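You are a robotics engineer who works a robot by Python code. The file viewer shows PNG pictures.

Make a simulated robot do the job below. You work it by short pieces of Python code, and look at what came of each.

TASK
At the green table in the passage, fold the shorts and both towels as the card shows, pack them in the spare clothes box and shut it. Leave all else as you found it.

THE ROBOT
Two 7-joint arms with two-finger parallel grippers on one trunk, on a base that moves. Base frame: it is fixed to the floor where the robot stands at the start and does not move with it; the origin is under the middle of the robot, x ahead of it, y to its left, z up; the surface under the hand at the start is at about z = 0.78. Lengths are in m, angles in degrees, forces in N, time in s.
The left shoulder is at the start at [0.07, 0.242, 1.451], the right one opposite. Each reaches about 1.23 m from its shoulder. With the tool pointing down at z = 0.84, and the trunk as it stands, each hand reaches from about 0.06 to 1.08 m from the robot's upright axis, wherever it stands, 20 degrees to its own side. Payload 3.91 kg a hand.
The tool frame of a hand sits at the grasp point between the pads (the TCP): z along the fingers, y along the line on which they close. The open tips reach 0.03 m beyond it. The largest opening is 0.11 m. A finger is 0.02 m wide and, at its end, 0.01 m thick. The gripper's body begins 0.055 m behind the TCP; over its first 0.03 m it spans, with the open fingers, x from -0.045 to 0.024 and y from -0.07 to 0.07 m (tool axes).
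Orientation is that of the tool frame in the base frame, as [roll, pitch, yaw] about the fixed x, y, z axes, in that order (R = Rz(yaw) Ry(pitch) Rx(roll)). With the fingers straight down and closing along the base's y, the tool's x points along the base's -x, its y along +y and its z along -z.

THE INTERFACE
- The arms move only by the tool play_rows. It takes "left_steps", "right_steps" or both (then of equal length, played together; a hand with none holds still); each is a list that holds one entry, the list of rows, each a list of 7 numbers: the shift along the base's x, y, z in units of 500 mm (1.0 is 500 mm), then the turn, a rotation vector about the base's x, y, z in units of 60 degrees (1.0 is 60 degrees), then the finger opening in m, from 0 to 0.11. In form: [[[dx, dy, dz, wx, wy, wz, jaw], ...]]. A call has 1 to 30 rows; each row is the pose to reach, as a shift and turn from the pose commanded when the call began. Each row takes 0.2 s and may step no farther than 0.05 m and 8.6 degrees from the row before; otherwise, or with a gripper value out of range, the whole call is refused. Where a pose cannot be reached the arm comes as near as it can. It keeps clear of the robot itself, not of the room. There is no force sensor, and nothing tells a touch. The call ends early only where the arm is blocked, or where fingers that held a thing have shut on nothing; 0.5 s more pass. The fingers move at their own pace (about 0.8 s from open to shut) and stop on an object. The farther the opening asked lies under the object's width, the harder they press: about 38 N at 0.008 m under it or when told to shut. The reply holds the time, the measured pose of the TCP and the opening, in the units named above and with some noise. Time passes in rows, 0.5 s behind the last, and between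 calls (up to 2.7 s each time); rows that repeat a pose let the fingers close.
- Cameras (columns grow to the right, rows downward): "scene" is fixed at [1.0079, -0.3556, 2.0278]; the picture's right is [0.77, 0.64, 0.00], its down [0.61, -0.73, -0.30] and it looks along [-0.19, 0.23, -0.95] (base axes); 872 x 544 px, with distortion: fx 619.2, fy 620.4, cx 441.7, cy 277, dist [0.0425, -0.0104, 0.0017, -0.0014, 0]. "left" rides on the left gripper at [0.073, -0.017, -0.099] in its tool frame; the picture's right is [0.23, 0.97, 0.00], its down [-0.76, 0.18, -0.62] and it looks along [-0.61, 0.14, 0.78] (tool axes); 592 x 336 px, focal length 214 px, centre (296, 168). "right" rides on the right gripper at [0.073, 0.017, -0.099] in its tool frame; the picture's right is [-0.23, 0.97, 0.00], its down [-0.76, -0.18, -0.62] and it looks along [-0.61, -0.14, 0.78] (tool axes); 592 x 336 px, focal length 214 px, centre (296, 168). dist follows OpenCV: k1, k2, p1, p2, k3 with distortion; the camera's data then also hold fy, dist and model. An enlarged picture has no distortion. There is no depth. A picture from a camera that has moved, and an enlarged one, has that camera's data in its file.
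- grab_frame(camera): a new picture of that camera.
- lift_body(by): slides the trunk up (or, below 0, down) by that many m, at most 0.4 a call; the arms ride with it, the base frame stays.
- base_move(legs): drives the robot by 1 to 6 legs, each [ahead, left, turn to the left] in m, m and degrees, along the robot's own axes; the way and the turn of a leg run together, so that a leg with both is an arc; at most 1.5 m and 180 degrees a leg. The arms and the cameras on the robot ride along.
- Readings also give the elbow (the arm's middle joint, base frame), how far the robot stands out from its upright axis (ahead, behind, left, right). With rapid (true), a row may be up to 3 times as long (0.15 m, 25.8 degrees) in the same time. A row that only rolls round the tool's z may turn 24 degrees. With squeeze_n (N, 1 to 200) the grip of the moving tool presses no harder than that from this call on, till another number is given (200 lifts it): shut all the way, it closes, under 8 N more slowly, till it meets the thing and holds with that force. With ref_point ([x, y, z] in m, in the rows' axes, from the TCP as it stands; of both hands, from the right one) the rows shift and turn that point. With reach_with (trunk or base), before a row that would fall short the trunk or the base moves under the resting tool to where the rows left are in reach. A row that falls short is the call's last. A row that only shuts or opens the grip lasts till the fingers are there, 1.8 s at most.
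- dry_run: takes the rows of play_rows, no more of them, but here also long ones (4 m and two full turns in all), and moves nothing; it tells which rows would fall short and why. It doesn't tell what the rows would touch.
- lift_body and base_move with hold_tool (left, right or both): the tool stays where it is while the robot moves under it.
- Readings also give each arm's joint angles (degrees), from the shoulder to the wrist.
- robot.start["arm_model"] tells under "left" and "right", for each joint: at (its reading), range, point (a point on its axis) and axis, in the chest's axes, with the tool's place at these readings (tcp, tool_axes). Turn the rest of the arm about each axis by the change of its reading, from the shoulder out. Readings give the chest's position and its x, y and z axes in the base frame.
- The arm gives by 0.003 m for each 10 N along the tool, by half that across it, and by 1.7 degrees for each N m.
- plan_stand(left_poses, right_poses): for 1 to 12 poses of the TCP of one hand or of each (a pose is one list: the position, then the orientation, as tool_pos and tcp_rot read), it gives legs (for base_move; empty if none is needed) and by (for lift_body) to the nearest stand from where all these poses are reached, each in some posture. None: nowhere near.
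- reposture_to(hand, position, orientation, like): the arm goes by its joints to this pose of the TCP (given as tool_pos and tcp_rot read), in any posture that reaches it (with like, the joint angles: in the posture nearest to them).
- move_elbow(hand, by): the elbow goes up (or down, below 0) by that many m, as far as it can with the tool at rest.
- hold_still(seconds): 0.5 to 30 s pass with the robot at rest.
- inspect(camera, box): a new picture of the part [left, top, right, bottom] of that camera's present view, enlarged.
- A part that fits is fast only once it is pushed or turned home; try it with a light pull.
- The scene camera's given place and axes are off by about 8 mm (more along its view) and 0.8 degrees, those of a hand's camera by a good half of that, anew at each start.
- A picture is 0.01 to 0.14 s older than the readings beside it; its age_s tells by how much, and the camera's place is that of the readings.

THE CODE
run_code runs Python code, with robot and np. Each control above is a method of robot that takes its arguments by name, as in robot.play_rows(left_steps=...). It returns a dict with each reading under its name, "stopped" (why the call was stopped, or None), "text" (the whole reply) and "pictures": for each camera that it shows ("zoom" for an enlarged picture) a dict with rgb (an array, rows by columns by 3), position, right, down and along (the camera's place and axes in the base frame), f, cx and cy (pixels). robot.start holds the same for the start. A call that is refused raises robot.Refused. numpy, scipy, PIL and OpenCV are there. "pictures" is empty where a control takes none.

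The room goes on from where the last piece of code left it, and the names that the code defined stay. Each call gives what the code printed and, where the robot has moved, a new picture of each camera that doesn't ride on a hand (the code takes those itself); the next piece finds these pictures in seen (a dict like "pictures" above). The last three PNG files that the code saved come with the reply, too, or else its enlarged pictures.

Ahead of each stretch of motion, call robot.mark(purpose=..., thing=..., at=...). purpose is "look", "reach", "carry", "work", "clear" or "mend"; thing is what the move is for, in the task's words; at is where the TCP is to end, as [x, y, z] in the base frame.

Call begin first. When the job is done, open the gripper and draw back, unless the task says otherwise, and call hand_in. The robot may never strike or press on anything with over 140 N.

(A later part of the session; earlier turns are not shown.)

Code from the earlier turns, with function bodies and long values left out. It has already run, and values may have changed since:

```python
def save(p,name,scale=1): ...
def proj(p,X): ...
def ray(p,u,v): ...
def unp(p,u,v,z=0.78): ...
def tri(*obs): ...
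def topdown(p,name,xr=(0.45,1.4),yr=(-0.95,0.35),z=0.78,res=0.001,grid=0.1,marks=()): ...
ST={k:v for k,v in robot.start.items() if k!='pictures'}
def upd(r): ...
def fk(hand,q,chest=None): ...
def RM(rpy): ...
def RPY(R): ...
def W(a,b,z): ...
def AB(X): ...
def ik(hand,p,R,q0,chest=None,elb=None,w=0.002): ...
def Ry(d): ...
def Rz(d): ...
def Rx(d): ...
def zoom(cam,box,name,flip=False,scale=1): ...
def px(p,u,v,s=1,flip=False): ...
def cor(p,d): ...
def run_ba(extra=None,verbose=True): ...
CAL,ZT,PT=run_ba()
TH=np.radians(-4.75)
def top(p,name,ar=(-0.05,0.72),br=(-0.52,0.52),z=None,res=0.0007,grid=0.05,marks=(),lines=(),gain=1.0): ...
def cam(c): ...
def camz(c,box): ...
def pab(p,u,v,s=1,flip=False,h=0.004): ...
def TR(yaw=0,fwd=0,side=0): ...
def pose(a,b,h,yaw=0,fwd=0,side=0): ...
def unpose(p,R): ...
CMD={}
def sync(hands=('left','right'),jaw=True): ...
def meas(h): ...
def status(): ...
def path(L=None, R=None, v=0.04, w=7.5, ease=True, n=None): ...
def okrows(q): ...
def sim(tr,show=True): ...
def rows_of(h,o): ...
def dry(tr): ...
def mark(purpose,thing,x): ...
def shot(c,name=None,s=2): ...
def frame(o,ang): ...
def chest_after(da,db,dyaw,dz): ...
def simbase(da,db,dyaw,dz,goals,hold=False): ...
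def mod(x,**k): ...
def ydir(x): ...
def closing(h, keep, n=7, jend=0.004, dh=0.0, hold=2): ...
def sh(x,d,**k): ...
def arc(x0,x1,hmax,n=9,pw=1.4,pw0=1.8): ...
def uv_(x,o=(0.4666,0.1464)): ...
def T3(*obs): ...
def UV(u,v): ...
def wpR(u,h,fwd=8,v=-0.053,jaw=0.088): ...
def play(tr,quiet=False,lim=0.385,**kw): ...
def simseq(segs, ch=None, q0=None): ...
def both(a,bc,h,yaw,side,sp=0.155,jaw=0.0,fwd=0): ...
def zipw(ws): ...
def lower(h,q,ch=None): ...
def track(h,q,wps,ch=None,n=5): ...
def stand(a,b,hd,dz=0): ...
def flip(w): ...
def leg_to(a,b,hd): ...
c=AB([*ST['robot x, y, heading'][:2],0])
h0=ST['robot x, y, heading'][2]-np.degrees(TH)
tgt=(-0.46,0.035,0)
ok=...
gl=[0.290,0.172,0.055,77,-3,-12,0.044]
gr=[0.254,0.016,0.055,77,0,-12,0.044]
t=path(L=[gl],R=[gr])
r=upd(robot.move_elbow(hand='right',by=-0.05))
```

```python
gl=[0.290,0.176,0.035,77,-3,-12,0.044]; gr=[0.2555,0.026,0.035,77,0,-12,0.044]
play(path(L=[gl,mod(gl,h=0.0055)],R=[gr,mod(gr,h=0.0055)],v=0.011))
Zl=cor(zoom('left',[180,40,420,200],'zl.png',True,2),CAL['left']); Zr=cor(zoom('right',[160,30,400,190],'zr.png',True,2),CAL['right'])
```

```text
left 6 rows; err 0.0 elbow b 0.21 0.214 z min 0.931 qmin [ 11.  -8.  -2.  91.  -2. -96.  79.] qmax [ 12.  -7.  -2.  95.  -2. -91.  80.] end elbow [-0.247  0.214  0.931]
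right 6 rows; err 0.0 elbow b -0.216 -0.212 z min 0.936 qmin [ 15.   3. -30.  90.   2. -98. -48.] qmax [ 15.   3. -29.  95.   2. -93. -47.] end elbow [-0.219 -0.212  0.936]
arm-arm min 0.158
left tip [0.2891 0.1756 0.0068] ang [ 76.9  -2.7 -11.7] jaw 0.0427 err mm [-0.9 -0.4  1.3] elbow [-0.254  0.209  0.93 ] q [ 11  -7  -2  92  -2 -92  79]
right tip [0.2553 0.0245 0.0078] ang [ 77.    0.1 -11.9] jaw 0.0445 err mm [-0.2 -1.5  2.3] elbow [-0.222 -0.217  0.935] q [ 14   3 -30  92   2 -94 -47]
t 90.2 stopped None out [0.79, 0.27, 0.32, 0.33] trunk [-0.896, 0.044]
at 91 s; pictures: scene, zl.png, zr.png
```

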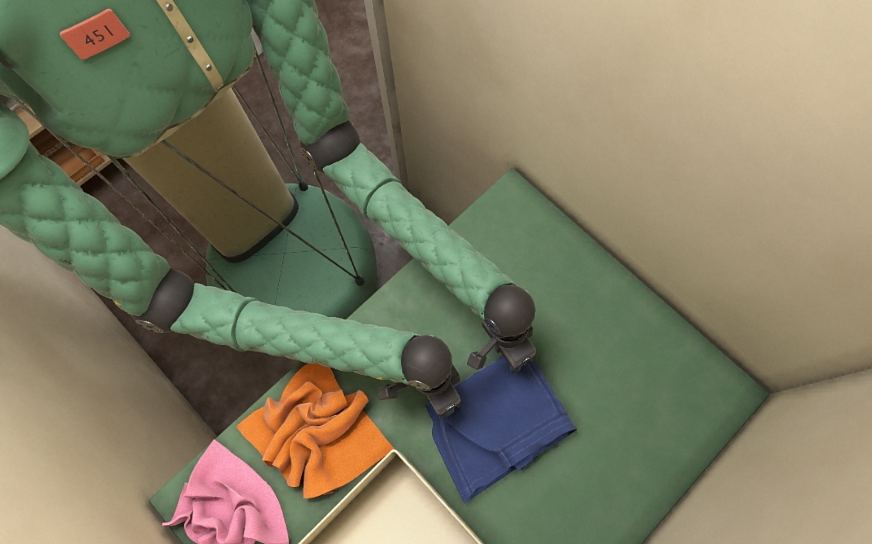

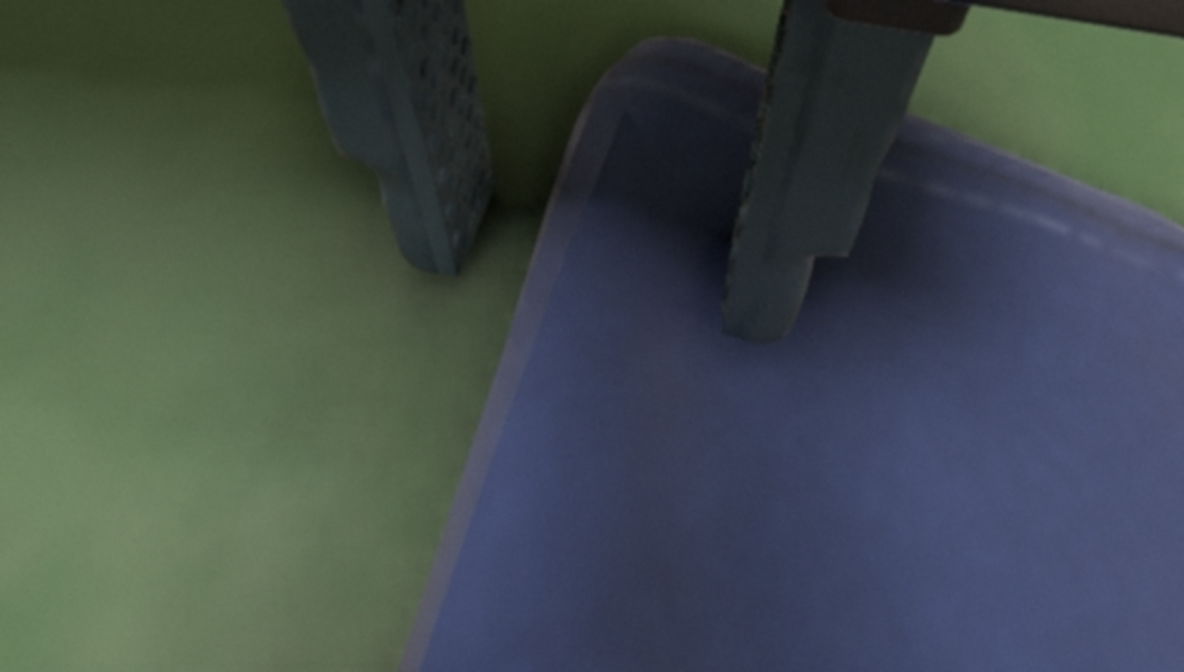

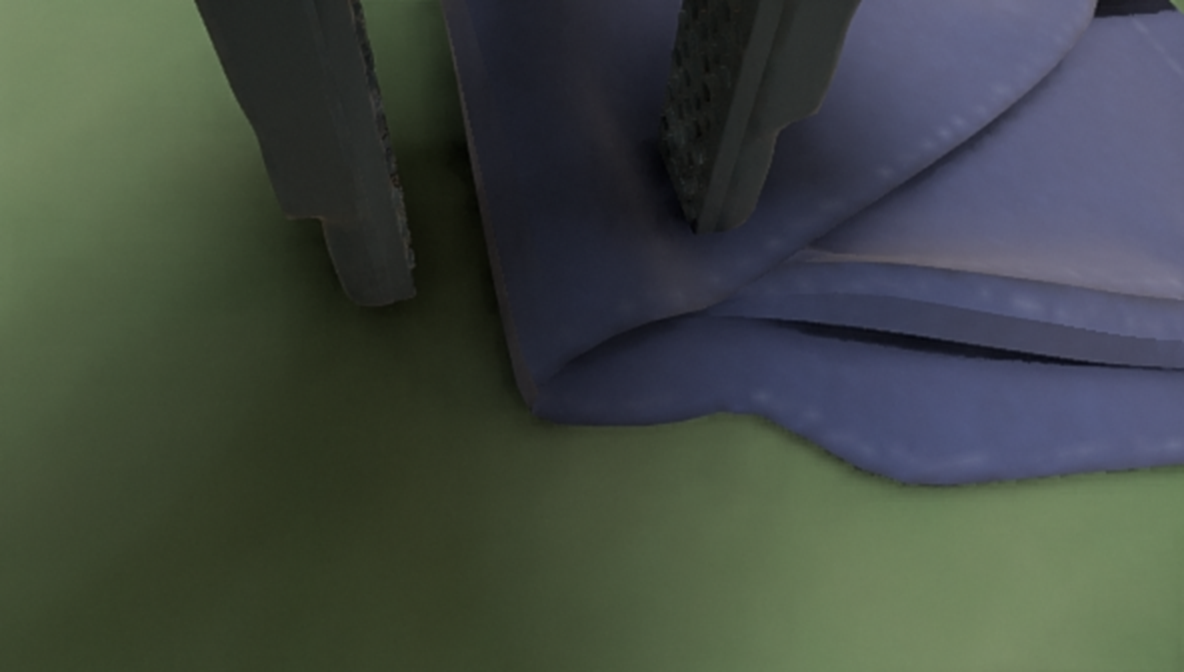

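```python
cl={h:closing(h,-1,n=8,jend=0.012,dh=0.0015) for h in ('left','right')}
for h in cl: cl[h][:,5]=np.linspace(-13,-20,len(cl[h]))
mark('reach','the folded shorts',cl['right'][-1]); play(cl)
Zl=cor(zoom('left',[180,40,420,200],'zl.png',True,2),CAL['left']); Zr=cor(zoom('right',[160,30,400,190],'zr.png',True,2),CAL['right'])
```

```text
left 9 rows; err 0.0 elbow b 0.21 0.211 z min 0.928 qmin [ 10.  -7.  -1.  91.  -2. -90.  78.] qmax [ 11.  -7.  -1.  92.  -0. -83.  79.] end elbow [-0.261  0.211  0.928]
right 9 rows; err 0.0 elbow b -0.224 -0.215 z min 0.935 qmin [ 14.   3. -32.  91.  -3. -92. -47.] qmax [ 15.   4. -30.  91.   1. -87. -45.] end elbow [-0.224 -0.224  0.935]
arm-arm min 0.158
left tip [0.3045 0.1716 0.0089] ang [ 77.   -3.2 -19.8] jaw 0.0082 err mm [-1.1 -0.8  1.9] elbow [-0.267  0.207  0.928] q [  9  -8  -1  93   0 -83  78]
right tip [0.2705 0.0211 0.0097] ang [ 77.2   0.2 -20. ] jaw 0.0105 err mm [-0.6 -1.3  2.7] elbow [-0.23  -0.225  0.933] q [ 14   4 -32  92  -3 -87 -46]
t 92.8 stopped None out [0.8, 0.27, 0.32, 0.34] trunk [-0.896, 0.044]
at 93 s; pictures: scene, zl.png, zr.png
```

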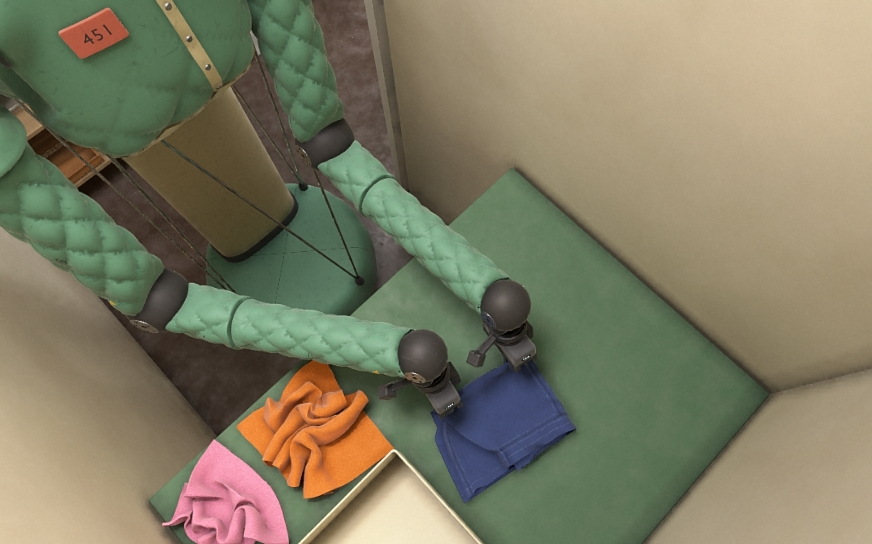

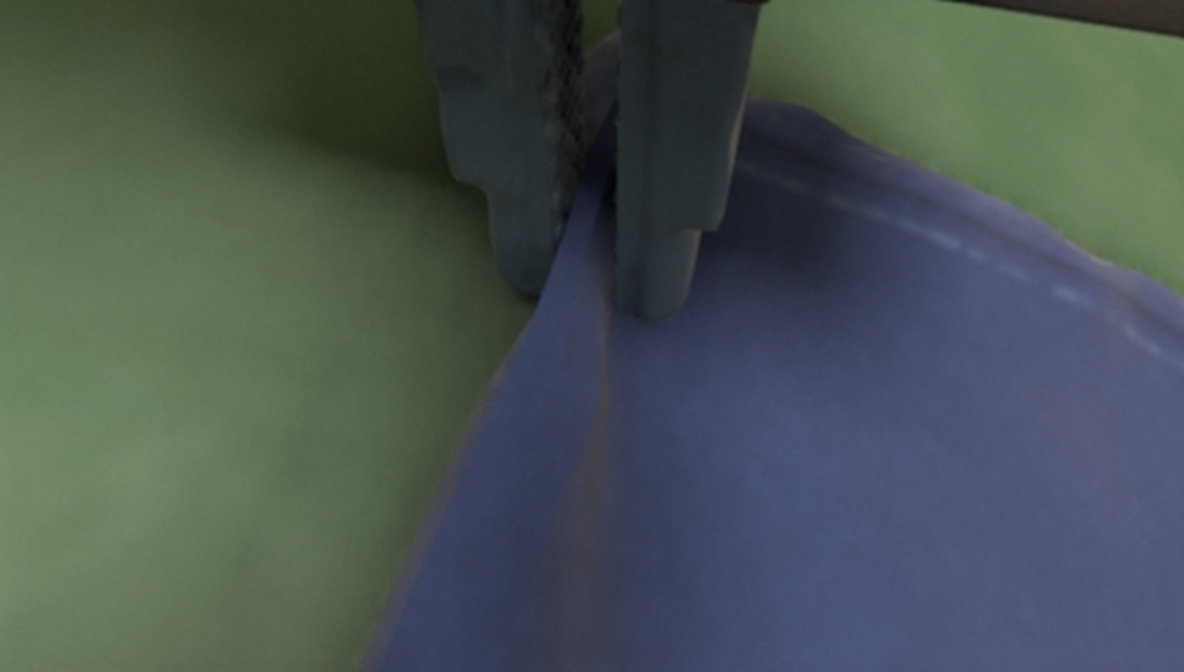

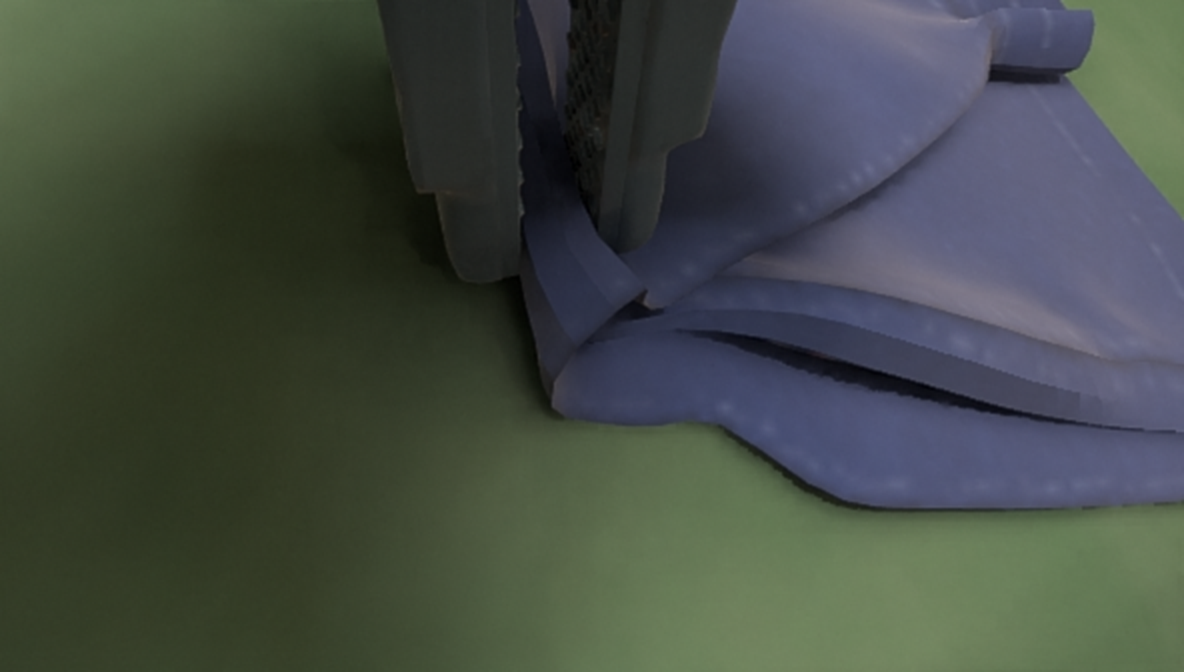

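```python
xl=CMD['left'].copy(); xr=CMD['right'].copy()
cen0=(xl[:2]+xr[:2])/2; SP=np.linalg.norm(xl[:2]-xr[:2]); print(cen0,SP,np.degrees(np.arctan2(*(xl[:2]-xr[:2])[::-1])))
def both(a,bc,h,yaw,side):
    d=np.array([np.cos(np.radians(yaw)),np.sin(np.radians(yaw))])*SP/2
    return [a+d[0],bc+d[1],h,yaw,-3,side,0],[a-d[0],bc-d[1],h,yaw,0,side,0]
w=zipw([both(0.293,0.096,0.04,77,-24),both(0.318,0.092,0.09,77,-27),both(0.355,0.088,0.14,77,-30)])
mark('carry','the folded shorts',[0.34,-0.32,0.02,90,0,0]); play(path(L=w['left'],R=w['right'],v=0.022))
Pl=shot('left'); Pr=shot('right'); Zs=cor(zoom('scene',[400,310,640,540],'zs.png',False,1.6),CAL['scene'])
```

```text
[0.28833992 0.09740078] 0.15391637339802414 77.04723548662449
left 8 rows; err 0.0 elbow b 0.199 0.209 z min 0.928 qmin [  9.  -9.  -1.  93.  -0. -84.  78.] qmax [ 16.  -8.  -1.  98.   0. -82.  79.] end elbow [-0.206  0.199  0.947]
right 8 rows; err 0.0 elbow b -0.228 -0.223 z min 0.934 qmin [ 14.   4. -32.  92.  -6. -91. -47.] qmax [ 21.   5. -31.  97.  -4. -87. -45.] end elbow [-0.167 -0.224  0.957]
arm-arm min 0.158
left tip [0.372  0.1621 0.1402] ang [ 76.9  -3.1 -30. ] jaw 0.0077 err mm [-0.3 -0.9  0.2] elbow [-0.21   0.226  0.943] q [ 16  -5  -4  99   3 -85  82]
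right tip [0.3375 0.0117 0.1399] ang [ 77.1   0.2 -30.1] jaw 0.0104 err mm [-0.2 -1.3 -0.1] elbow [-0.171 -0.23   0.955] q [ 20   5 -32  98  -7 -91 -46]
t 95.5 stopped None out [0.85, 0.27, 0.32, 0.34] trunk [-0.896, 0.044]
at 96 s; pictures: scene, left.png, right.png, zs.png
```

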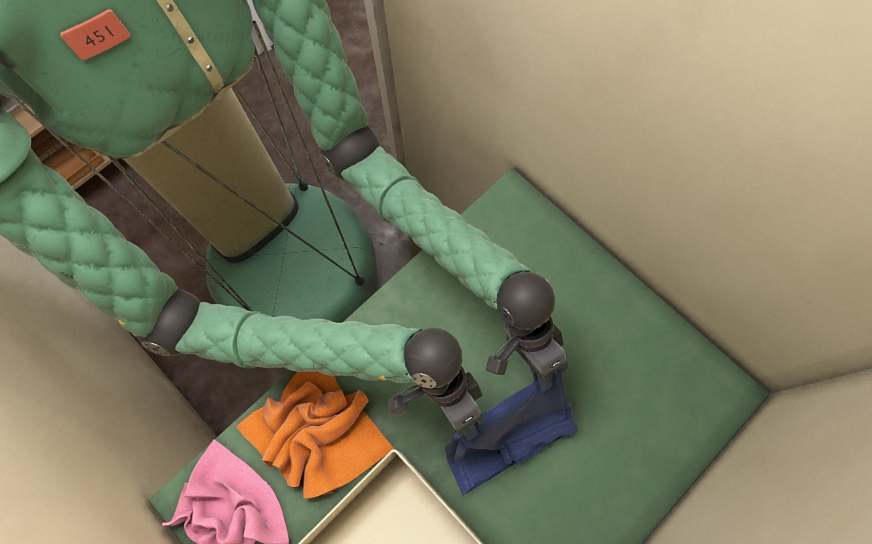

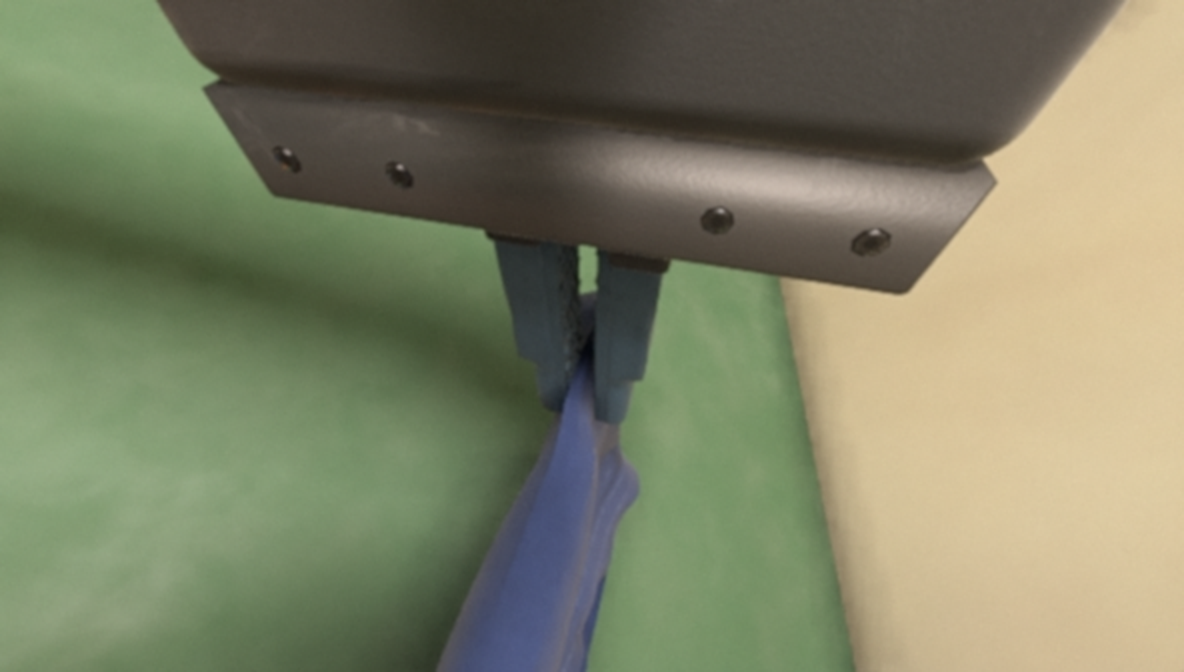

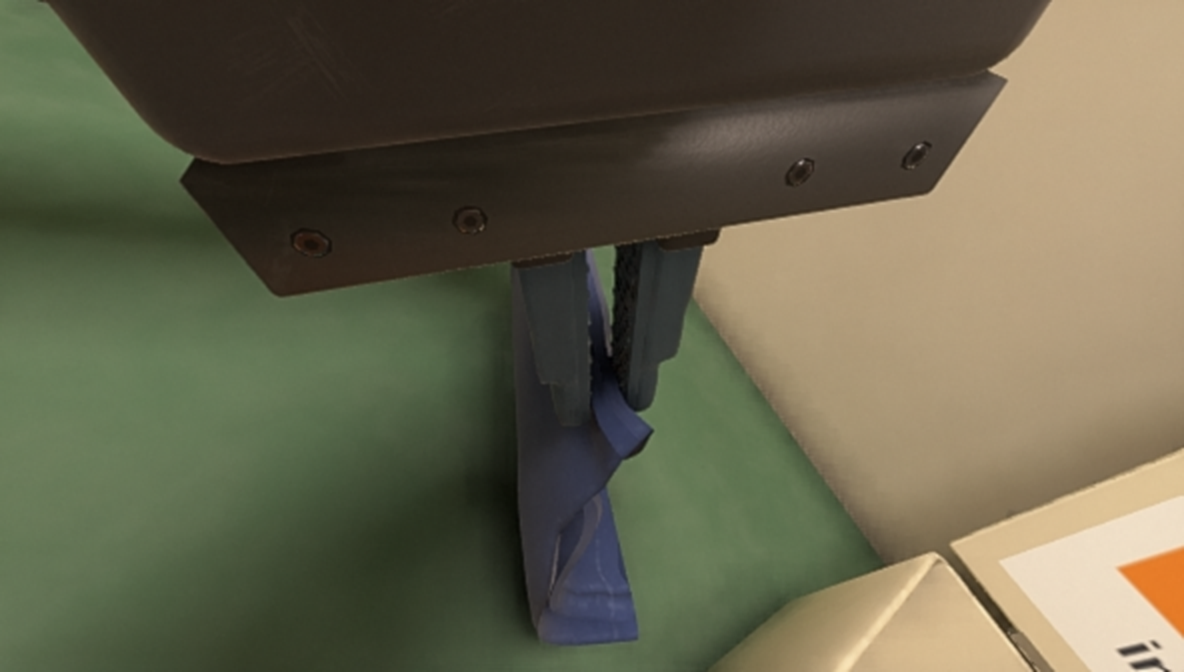

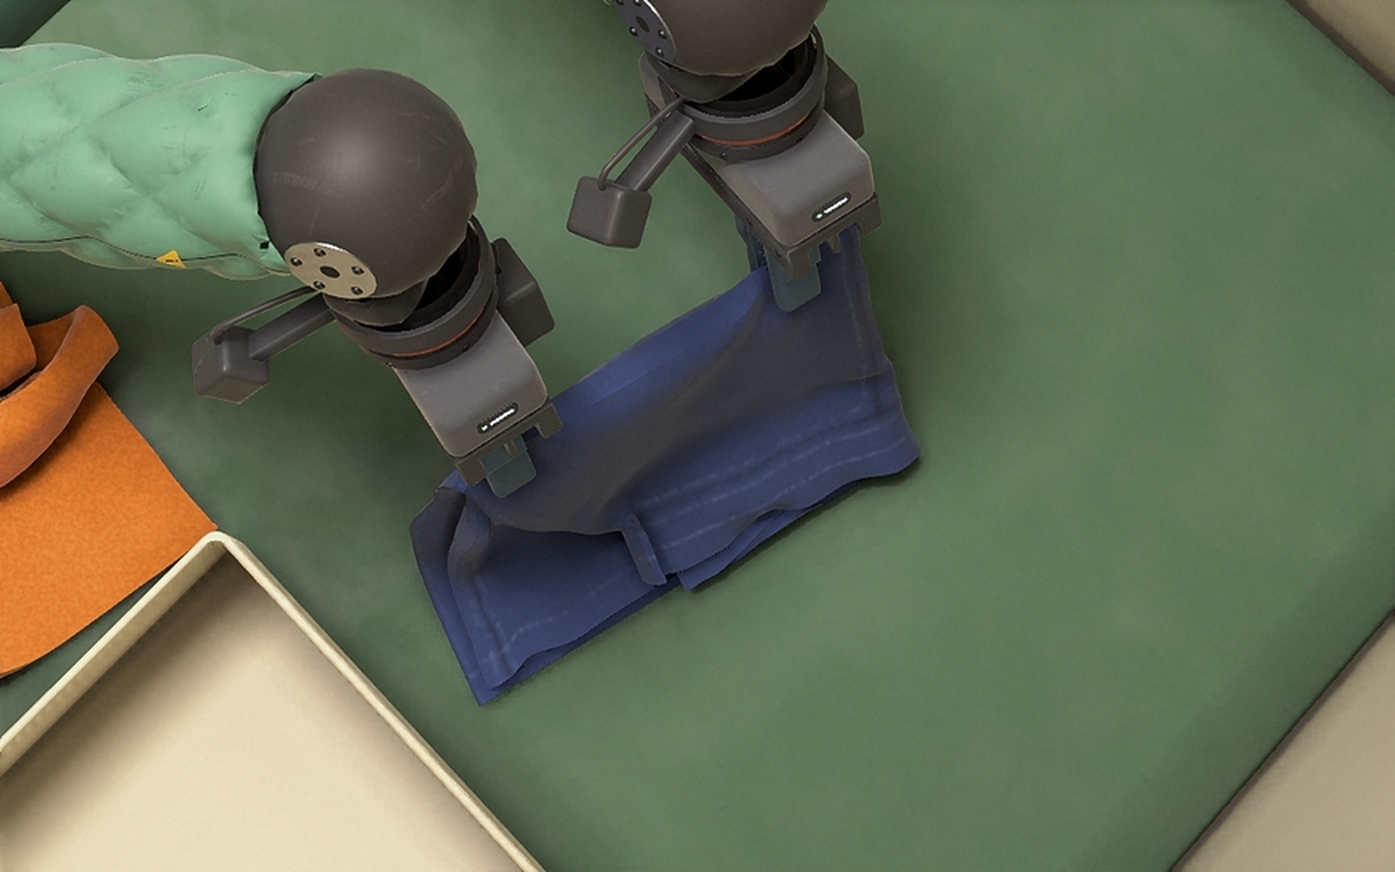

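```python
w=zipw([both(0.395,0.085,0.20,78,-33),both(0.415,0.06,0.28,81,-36),both(0.43,-0.02,0.335,85,-40),both(0.445,-0.15,0.34,88,-40),both(0.455,-0.25,0.335,89.5,-40)])
t=path(L=w['left'],R=w['right'],v=0.03); res=sim(t); print(np.round([x[3][3][1] for x in res['right']],3)); dry(t)
```

```text
left 18 rows; err 0.0 elbow b 0.058 0.227 z min 0.947 qmin [ 17. -23. -23.  80. -21. -89.  82.] qmax [ 35.  -6.  -4. 100.   3. -83. 116.] end elbow [-0.078  0.058  1.065]
right 18 rows; err 0.0 elbow b -0.432 -0.223 z min 0.96 qmin [ 22.   4. -31.  97.  -6. -95. -75.] qmax [ 31.  26. -11. 104.  23. -84. -47.] end elbow [-0.113 -0.432  1.043]
arm-arm min 0.157
[-0.225 -0.223 -0.224 -0.227 -0.233 -0.242 -0.256 -0.274 -0.293 -0.311 -0.328 -0.346 -0.364 -0.38  -0.396 -0.411 -0.425 -0.432]
every row is in reach
at 96 s; pictures: scene
```

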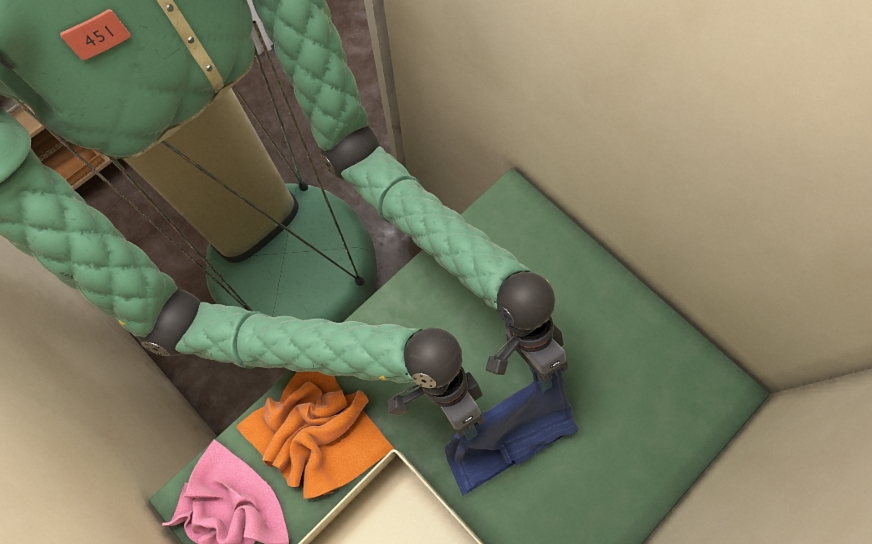

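```python
w=zipw([both(0.395,0.085,0.20,78,-33),both(0.415,0.078,0.28,81,-36),both(0.425,0.04,0.33,85,-39),both(0.435,-0.07,0.34,89.5,-40)])
t=path(L=w['left'],R=w['right'],v=0.03); play(t)
r=upd(robot.move_elbow(hand='right',by=-0.1)); status()
Pl=shot('left'); Pr=shot('right'); Zs=cor(zoom('scene',[340,330,600,544],'zs.png',False,1.6),CAL['scene'])
```

```text
left 13 rows; err 0.0 elbow b 0.112 0.227 z min 0.946 qmin [ 17. -17. -12.  97. -17. -90.  82.] qmax [ 28.  -6.  -4. 102.   3. -85. 101.] end elbow [-0.114  0.112  1.014]
right 13 rows; err 0.0 elbow b -0.338 -0.223 z min 0.96 qmin [ 22.   4. -31.  97.  -6. -95. -66.] qmax [ 32.  16. -21. 104.  11. -90. -47.] end elbow [-0.084 -0.338  1.021]
arm-arm min 0.157
left tip [0.4345 0.0061 0.3414] ang [ 89.6  -2.8 -39.8] jaw 0.0077 err mm [-1.2 -0.8  1.4] elbow [-0.101  0.16   1.008] q [ 29 -12 -18  98 -12 -90 107]
right tip [ 0.4329 -0.148   0.341 ] ang [ 89.5  -0.1 -40. ] jaw 0.0102 err mm [-1.4 -1.   1. ] elbow [-0.088 -0.341  1.02 ] q [ 31  16 -21 106  10 -91 -66]
t 99.9 stopped None out [0.9, 0.27, 0.32, 0.46] trunk [-0.896, 0.044]
left tip [0.4345 0.0058 0.3413] ang [ 89.6  -2.7 -39.8] jaw 0.0077 err mm [-1.1 -1.2  1.3] elbow [-0.101  0.16   1.008] q [ 29 -12 -18  98 -12 -90 107]
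right tip [ 0.4335 -0.149   0.3402] ang [ 89.4   0.1 -39.9] jaw 0.0102 err mm [-0.8 -2.   0.2] elbow [-0.103 -0.25   0.992] q [ 28   5 -11 106   2 -92 -77]
t 101.7 stopped None out [0.9, 0.27, 0.32, 0.36] trunk [-0.896, 0.044]
at 102 s; pictures: scene, left.png, right.png, zs.png
```

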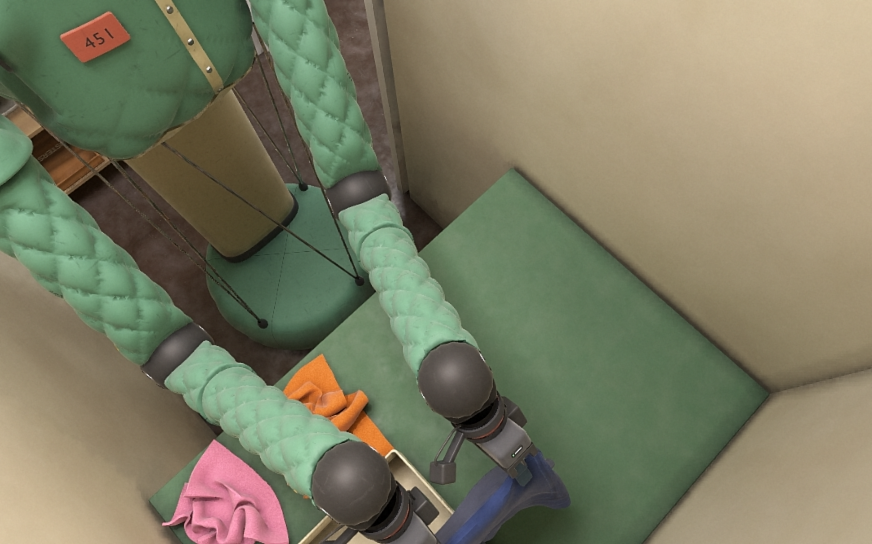

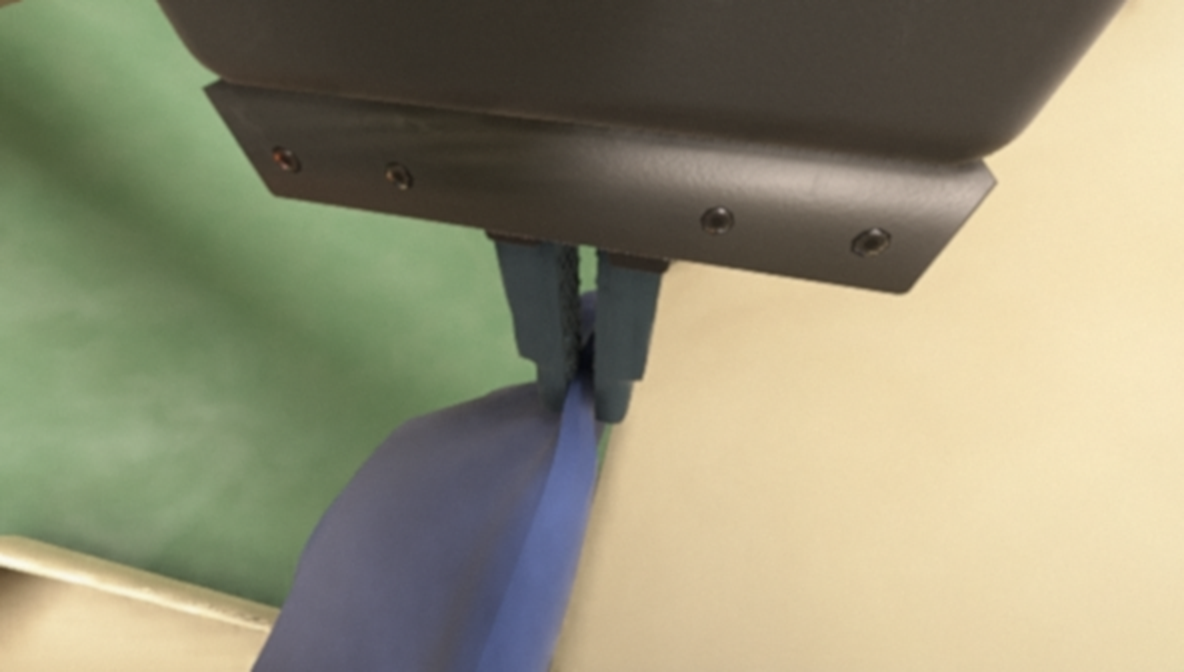

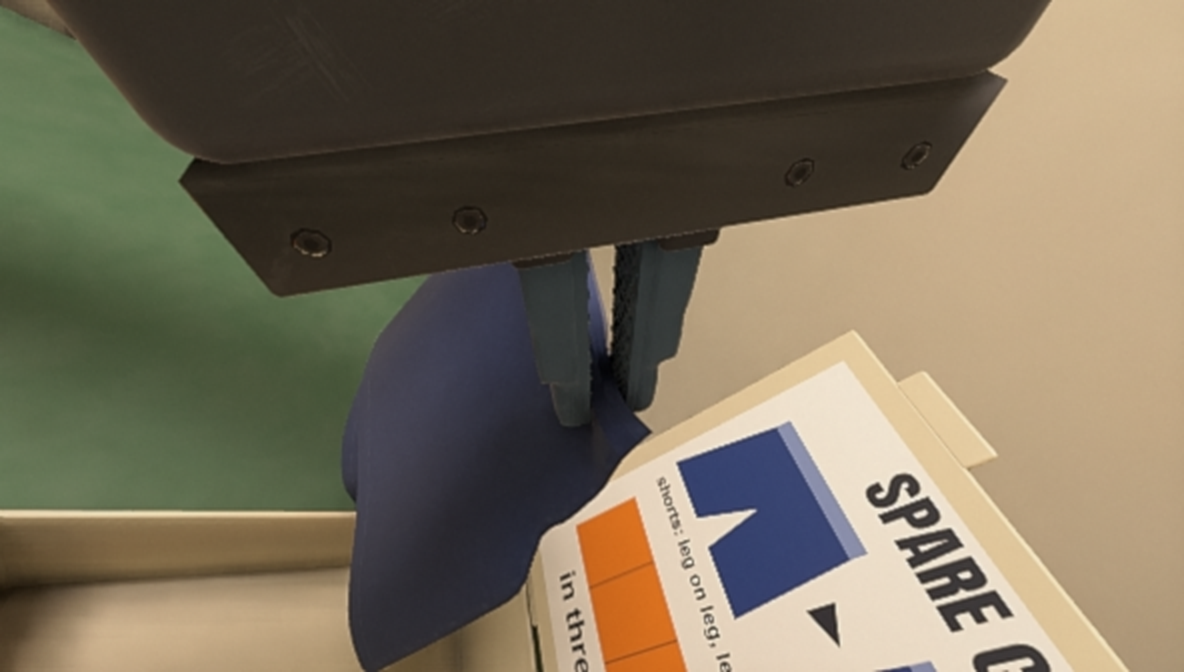

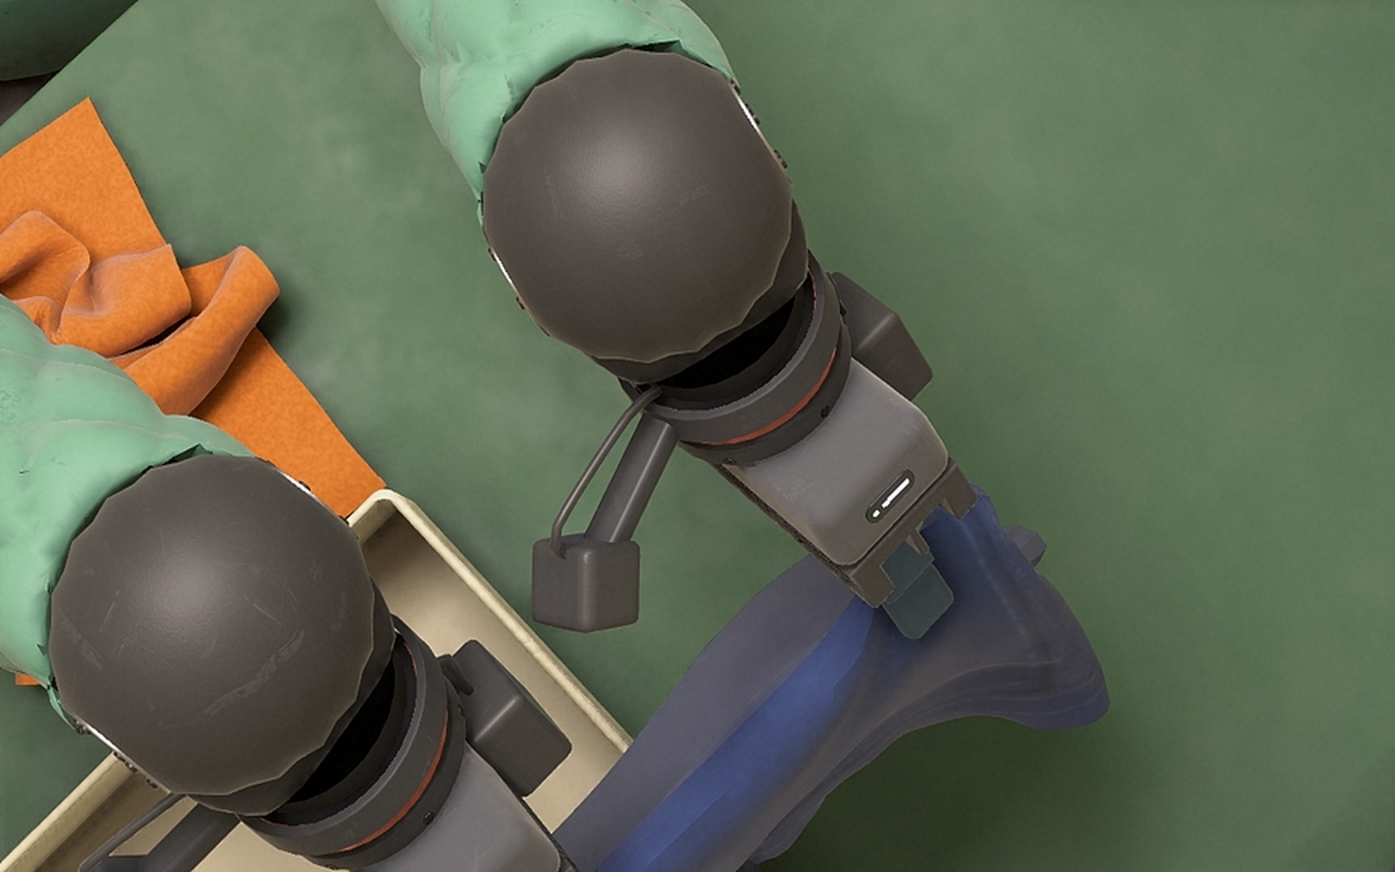

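```python
for n,(u,v) in dict(waistL=(1108,708),legL=(1045,548),bulge=(690,670),bulge2=(570,820),waistmid=(900,735),waistR=(760,868)).items(): print(n,pab(Zs,u,v,1.6,False,0.17).round(3))
for n,(u,v) in dict(hemR=(368,670),hemM=(345,460),hemM2=(350,560)).items(): print(n,pab(Pr,u,v,2,True,0.16).round(3))
print(pab(Pl,410,420,2,True,0.16).round(3),pab(Pl,300,570,2,True,0.16).round(3))
print('rim',pab(Pr,10,512,2,True,0.108).round(3),pab(Pr,350,512,2,True,0.108).round(3),pab(Pl,8,537,2,True,0.108).round(3),pab(Zs,385,489,1.6,False,0.108).round(3))
```

```text
waistL [0.528 0.047 0.949]
legL [0.47  0.074 0.949]
bulge [ 0.404 -0.06   0.949]
bulge2 [ 0.41  -0.132  0.949]
waistmid [ 0.478 -0.018  0.949]
waistR [ 0.473 -0.092  0.949]
hemR [ 0.42  -0.194  0.939]
hemM [ 0.4   -0.089  0.939]
hemM2 [ 0.408 -0.145  0.939]
[0.418 0.026 0.939] [ 0.407 -0.069  0.939]
rim [ 0.275 -0.1    0.887] [ 0.419 -0.1    0.887] [ 0.29  -0.092  0.887] [ 0.264 -0.101  0.887]
at 102 s; pictures: none, as the robot has not moved
```

```python
w=zipw([both(0.432,-0.17,0.338,89.5,-40),both(0.430,-0.24,0.322,89.5,-39),both(0.432,-0.25,0.29,89.5,-38),both(0.44,-0.25,0.255,89.5,-37),both(0.485,-0.25,0.225,89.5,-36),both(0.52,-0.25,0.207,89.5,-35)])
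t=path(L=w['left'],R=w['right'],v=0.025); play(t)
Pl=shot('left'); Pr=shot('right')
```

```text
left 15 rows; err 0.0 elbow b 0.07 0.154 z min 1.01 qmin [ 30. -21. -25.  60. -20. -89. 108.] qmax [ 40. -12. -18.  96. -12. -71. 120.] end elbow [-0.039  0.075  1.086]
right 15 rows; err 0.0 elbow b -0.343 -0.256 z min 0.986 qmin [ 24.   6. -10.  82.   3. -91. -89.] qmax [ 31.  15.  -0. 105.  14. -77. -78.] end elbow [-0.084 -0.324  1.015]
arm-arm min 0.157
left tip [ 0.5192 -0.1741  0.208 ] ang [ 89.8  -2.9 -35. ] jaw 0.0077 err mm [-1.4 -1.1  1. ] elbow [-0.017  0.129  1.086] q [ 42 -14 -33  63  -6 -74 128]
right tip [ 0.5181 -0.3279  0.2078] ang [ 89.4   0.1 -35.1] jaw 0.0102 err mm [-1.2 -0.9  0.8] elbow [-0.093 -0.324  1.011] q [ 30  13  -2  84  12 -78 -88]
t 105.7 stopped None out [0.99, 0.27, 0.32, 0.46] trunk [-0.896, 0.044]
at 106 s; pictures: scene, left.png, right.png
```

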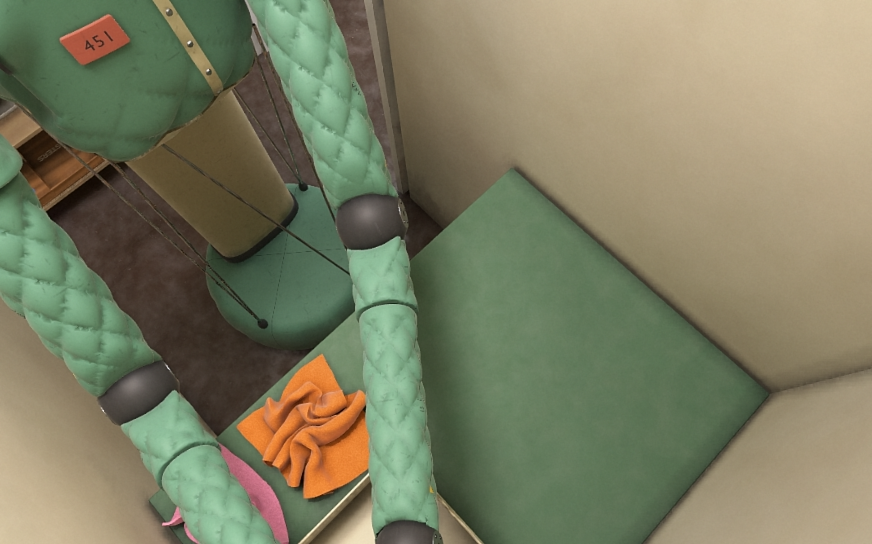

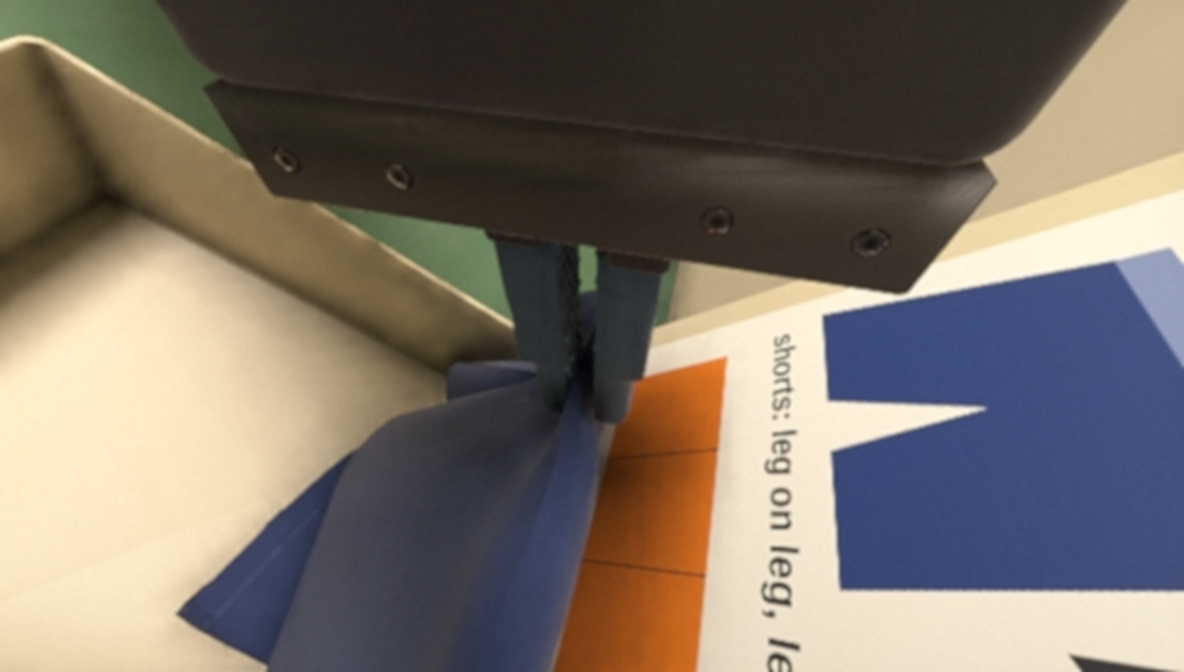

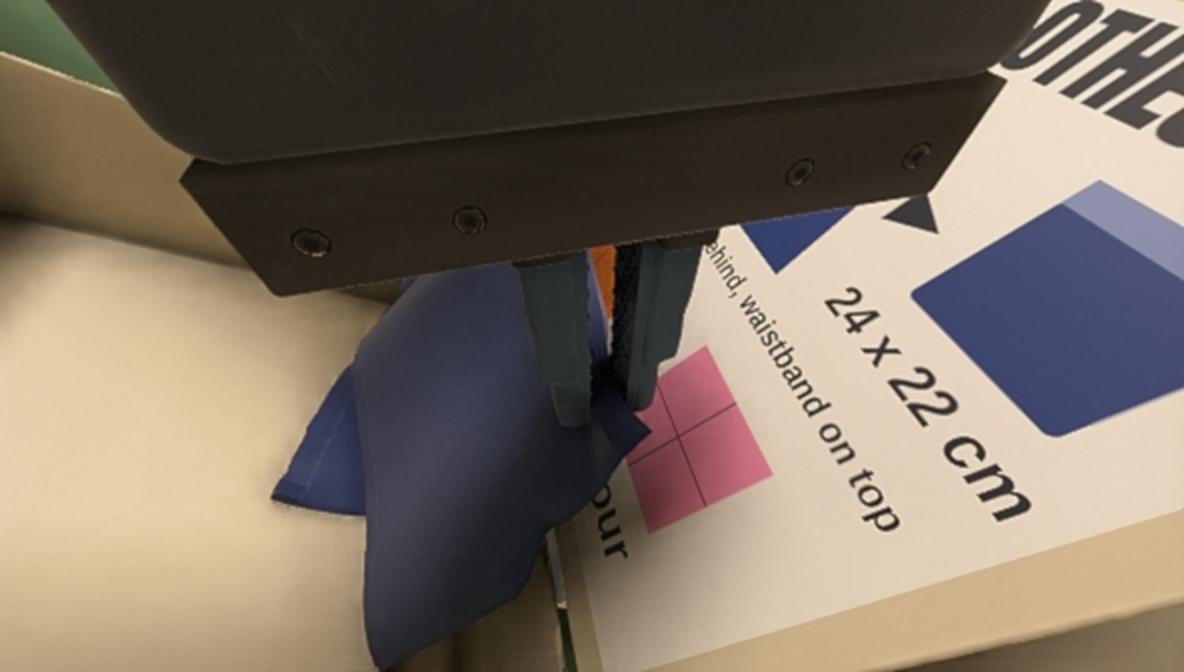

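```python
print(T3((Pl,180,612,2,1),(Pr,272,497,2,1)))
print(T3((Pl,448,368,2,1),(Pr,403,281,2,1)))
print(T3((Pl,400,420,2,1),(Pr,420,278,2,1)))
Zl=cor(zoom('left',[270,0,540,180],'zl.png',True,2),CAL['left']); Zr=cor(zoom('right',[270,0,500,215],'zr.png',True,2),CAL['right'])
```

```text
(array([ 0.439 , -0.2809,  0.006 ]), array([0.1, 0.1]))
(array([ 0.4942, -0.1164,  0.0424]), array([1.7, 1.7]))
(array([ 0.4824, -0.1827,  0.11  ]), array([5.9, 5.9]))
at 106 s; pictures: zl.png, zr.png
```

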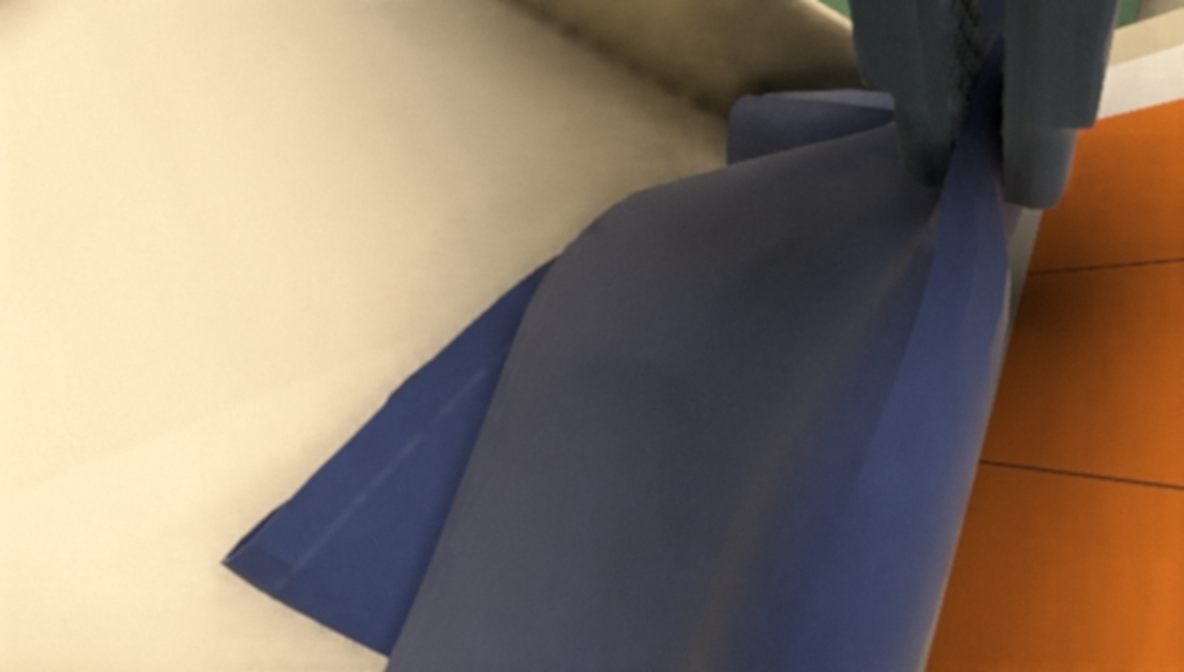

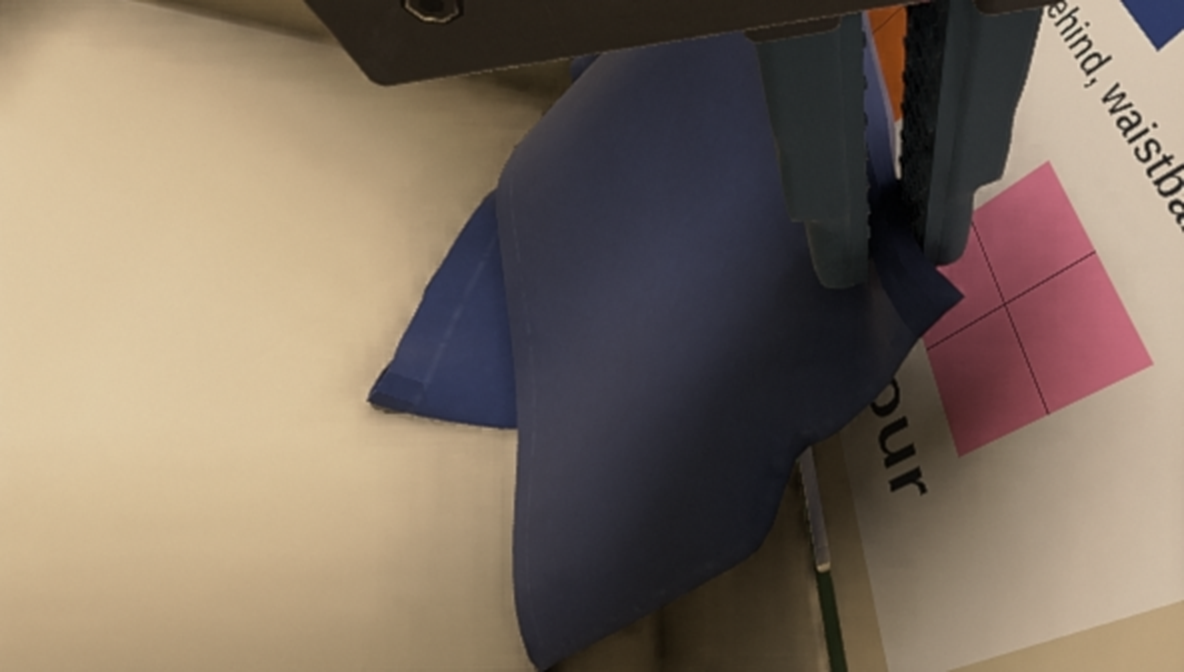

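```python
def rolled(a,bl,hl,roll,side,yaw=89.5):
    d=Rz(yaw)@Ry(-roll)@np.array([-SP,0,0])
    return [a,bl,hl,yaw,roll-3,side,0],[a+d[0],bl+d[1],hl+d[2],yaw,roll,side,0]
print(rolled(0.38,0.27,0.37,50,-25))
w=zipw([both(0.465,-0.25,0.25,89.5,-37),both(0.435,-0.245,0.34,89.5,-40),both(0.43,-0.21,0.405,89.5,-44),both(0.42,-0.05,0.42,89.5,-45),rolled(0.40,0.17,0.42,20,-38),rolled(0.38,0.28,0.38,50,-22)])
t=path(L=w['left'],R=w['right'],v=0.035); res=sim(t); print(np.round([x[3][3][1] for x in res['right']],3)); print(np.round([x[3][3][1] for x in res['left']],3)); print([res[h][-1][0].round() for h in res]); dry(t)
```

```text
([0.38, 0.27, 0.37, 89.5, 47, -25, 0], [np.float64(0.37913663551779014), np.float64(0.17106822941398525), np.float64(0.2520932174534179), 89.5, 50, -25, 0])
left 22 rows; err 0.0 elbow b 0.13 0.422 z min 1.018 qmin [  33.  -14.  -36.   64.  -34. -115.   80.] qmax [ 41.  17. -24. 108.  -0. -75. 128.] end elbow [-0.061  0.341  1.018]
right 22 rows; err 0.0 elbow b -0.342 -0.022 z min 0.985 qmin [ 21. -20. -14.  86.  -1. -96. -88.] qmax [ 31.  14.  -0. 110.  25. -79. -64.] end elbow [-0.167 -0.022  0.987]
arm-arm min 0.157
[-0.327 -0.333 -0.337 -0.34  -0.342 -0.34  -0.331 -0.318 -0.301 -0.281 -0.259 -0.239 -0.215 -0.187 -0.157 -0.13  -0.105 -0.083 -0.062 -0.044 -0.029 -0.022]
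[0.13  0.136 0.139 0.139 0.139 0.143 0.155 0.17  0.191 0.216 0.24  0.263 0.287 0.313 0.339 0.363 0.384 0.404 0.422 0.368 0.347 0.341]
[array([  33.,    8.,  -24.,  102.,  -34., -115.,   80.]), array([ 21., -20.,  -5.,  94.,  25., -82., -67.])]
every row is in reach
at 106 s; pictures: scene
```

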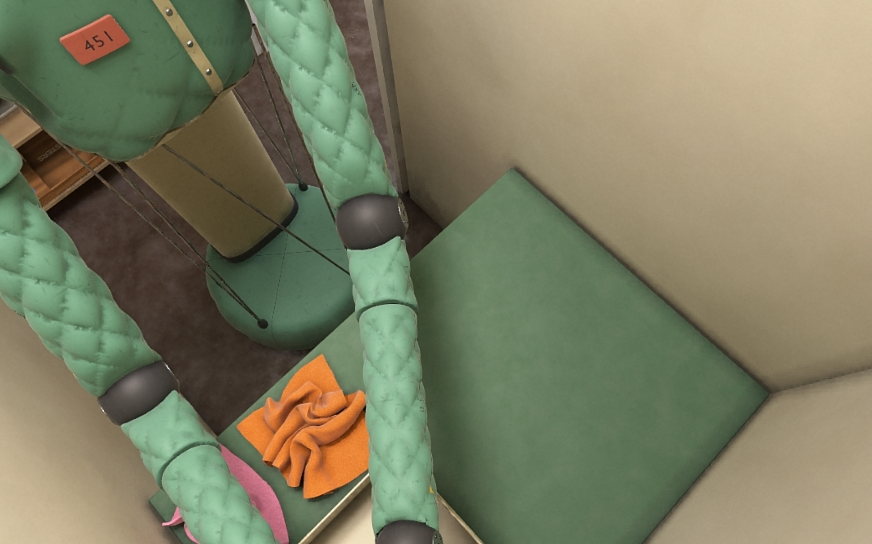

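```python
w=zipw([both(0.465,-0.25,0.25,89.5,-37),both(0.44,-0.245,0.34,89.5,-40),both(0.435,-0.21,0.405,89.5,-44),both(0.43,-0.08,0.42,89.5,-45),rolled(0.43,0.10,0.42,20,-42),rolled(0.43,0.17,0.36,50,-34)])
t=path(L=w['left'],R=w['right'],v=0.035); res=sim(t); print(np.round([x[3][3][1] for x in res['left']],3)); print([res[h][-1][0].round() for h in res])
mark('mend','the folded shorts',w['left'][-1]); play(t,quiet=True); status()
Pl=shot('left'); Pr=shot('right'); Zs=cor(zoom('scene',[420,300,700,544],'zs.png',False,1.6),CAL['scene'])
```

```text
left 20 rows; err 0.0 elbow b 0.13 0.387 z min 1.037 qmin [  37.  -14.  -46.   64.  -18. -110.  101.] qmax [ 43.  14. -28. 103.  -3. -75. 128.] end elbow [-0.002  0.387  1.08 ]
right 20 rows; err 0.0 elbow b -0.341 -0.076 z min 0.97 qmin [ 20. -14. -11.  86.   2. -94. -88.] qmax [ 31.  14.  -0. 109.  27. -73. -68.] end elbow [-0.166 -0.076  0.97 ]
arm-arm min 0.156
[0.13  0.136 0.138 0.139 0.139 0.142 0.154 0.169 0.19  0.214 0.237 0.26  0.287 0.312 0.332 0.349 0.365 0.377 0.385 0.387]
[array([  43.,   14.,  -46.,   96.,  -18., -110.,  101.]), array([ 20., -14.,  -1.,  94.,  27., -73., -71.])]
Traceback (most recent call last):
  File "code67", line 4, in <module>
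    mark('mend','the folded shorts',w['left'][-1]); play(t,quiet=True); status()
                                                    ~~~~^^^^^^^^^^^^^^
  File "code53", line 11, in play
    raise RuntimeError('not played: %s elbow %.3f risk %.3f err %.4f'%(h,eb.max(),risk.max(),max(x[1] for x in o)))
RuntimeError: not played: left elbow 0.387 risk 0.435 err 0.0000
at 106 s; pictures: none, as the robot has not moved
```

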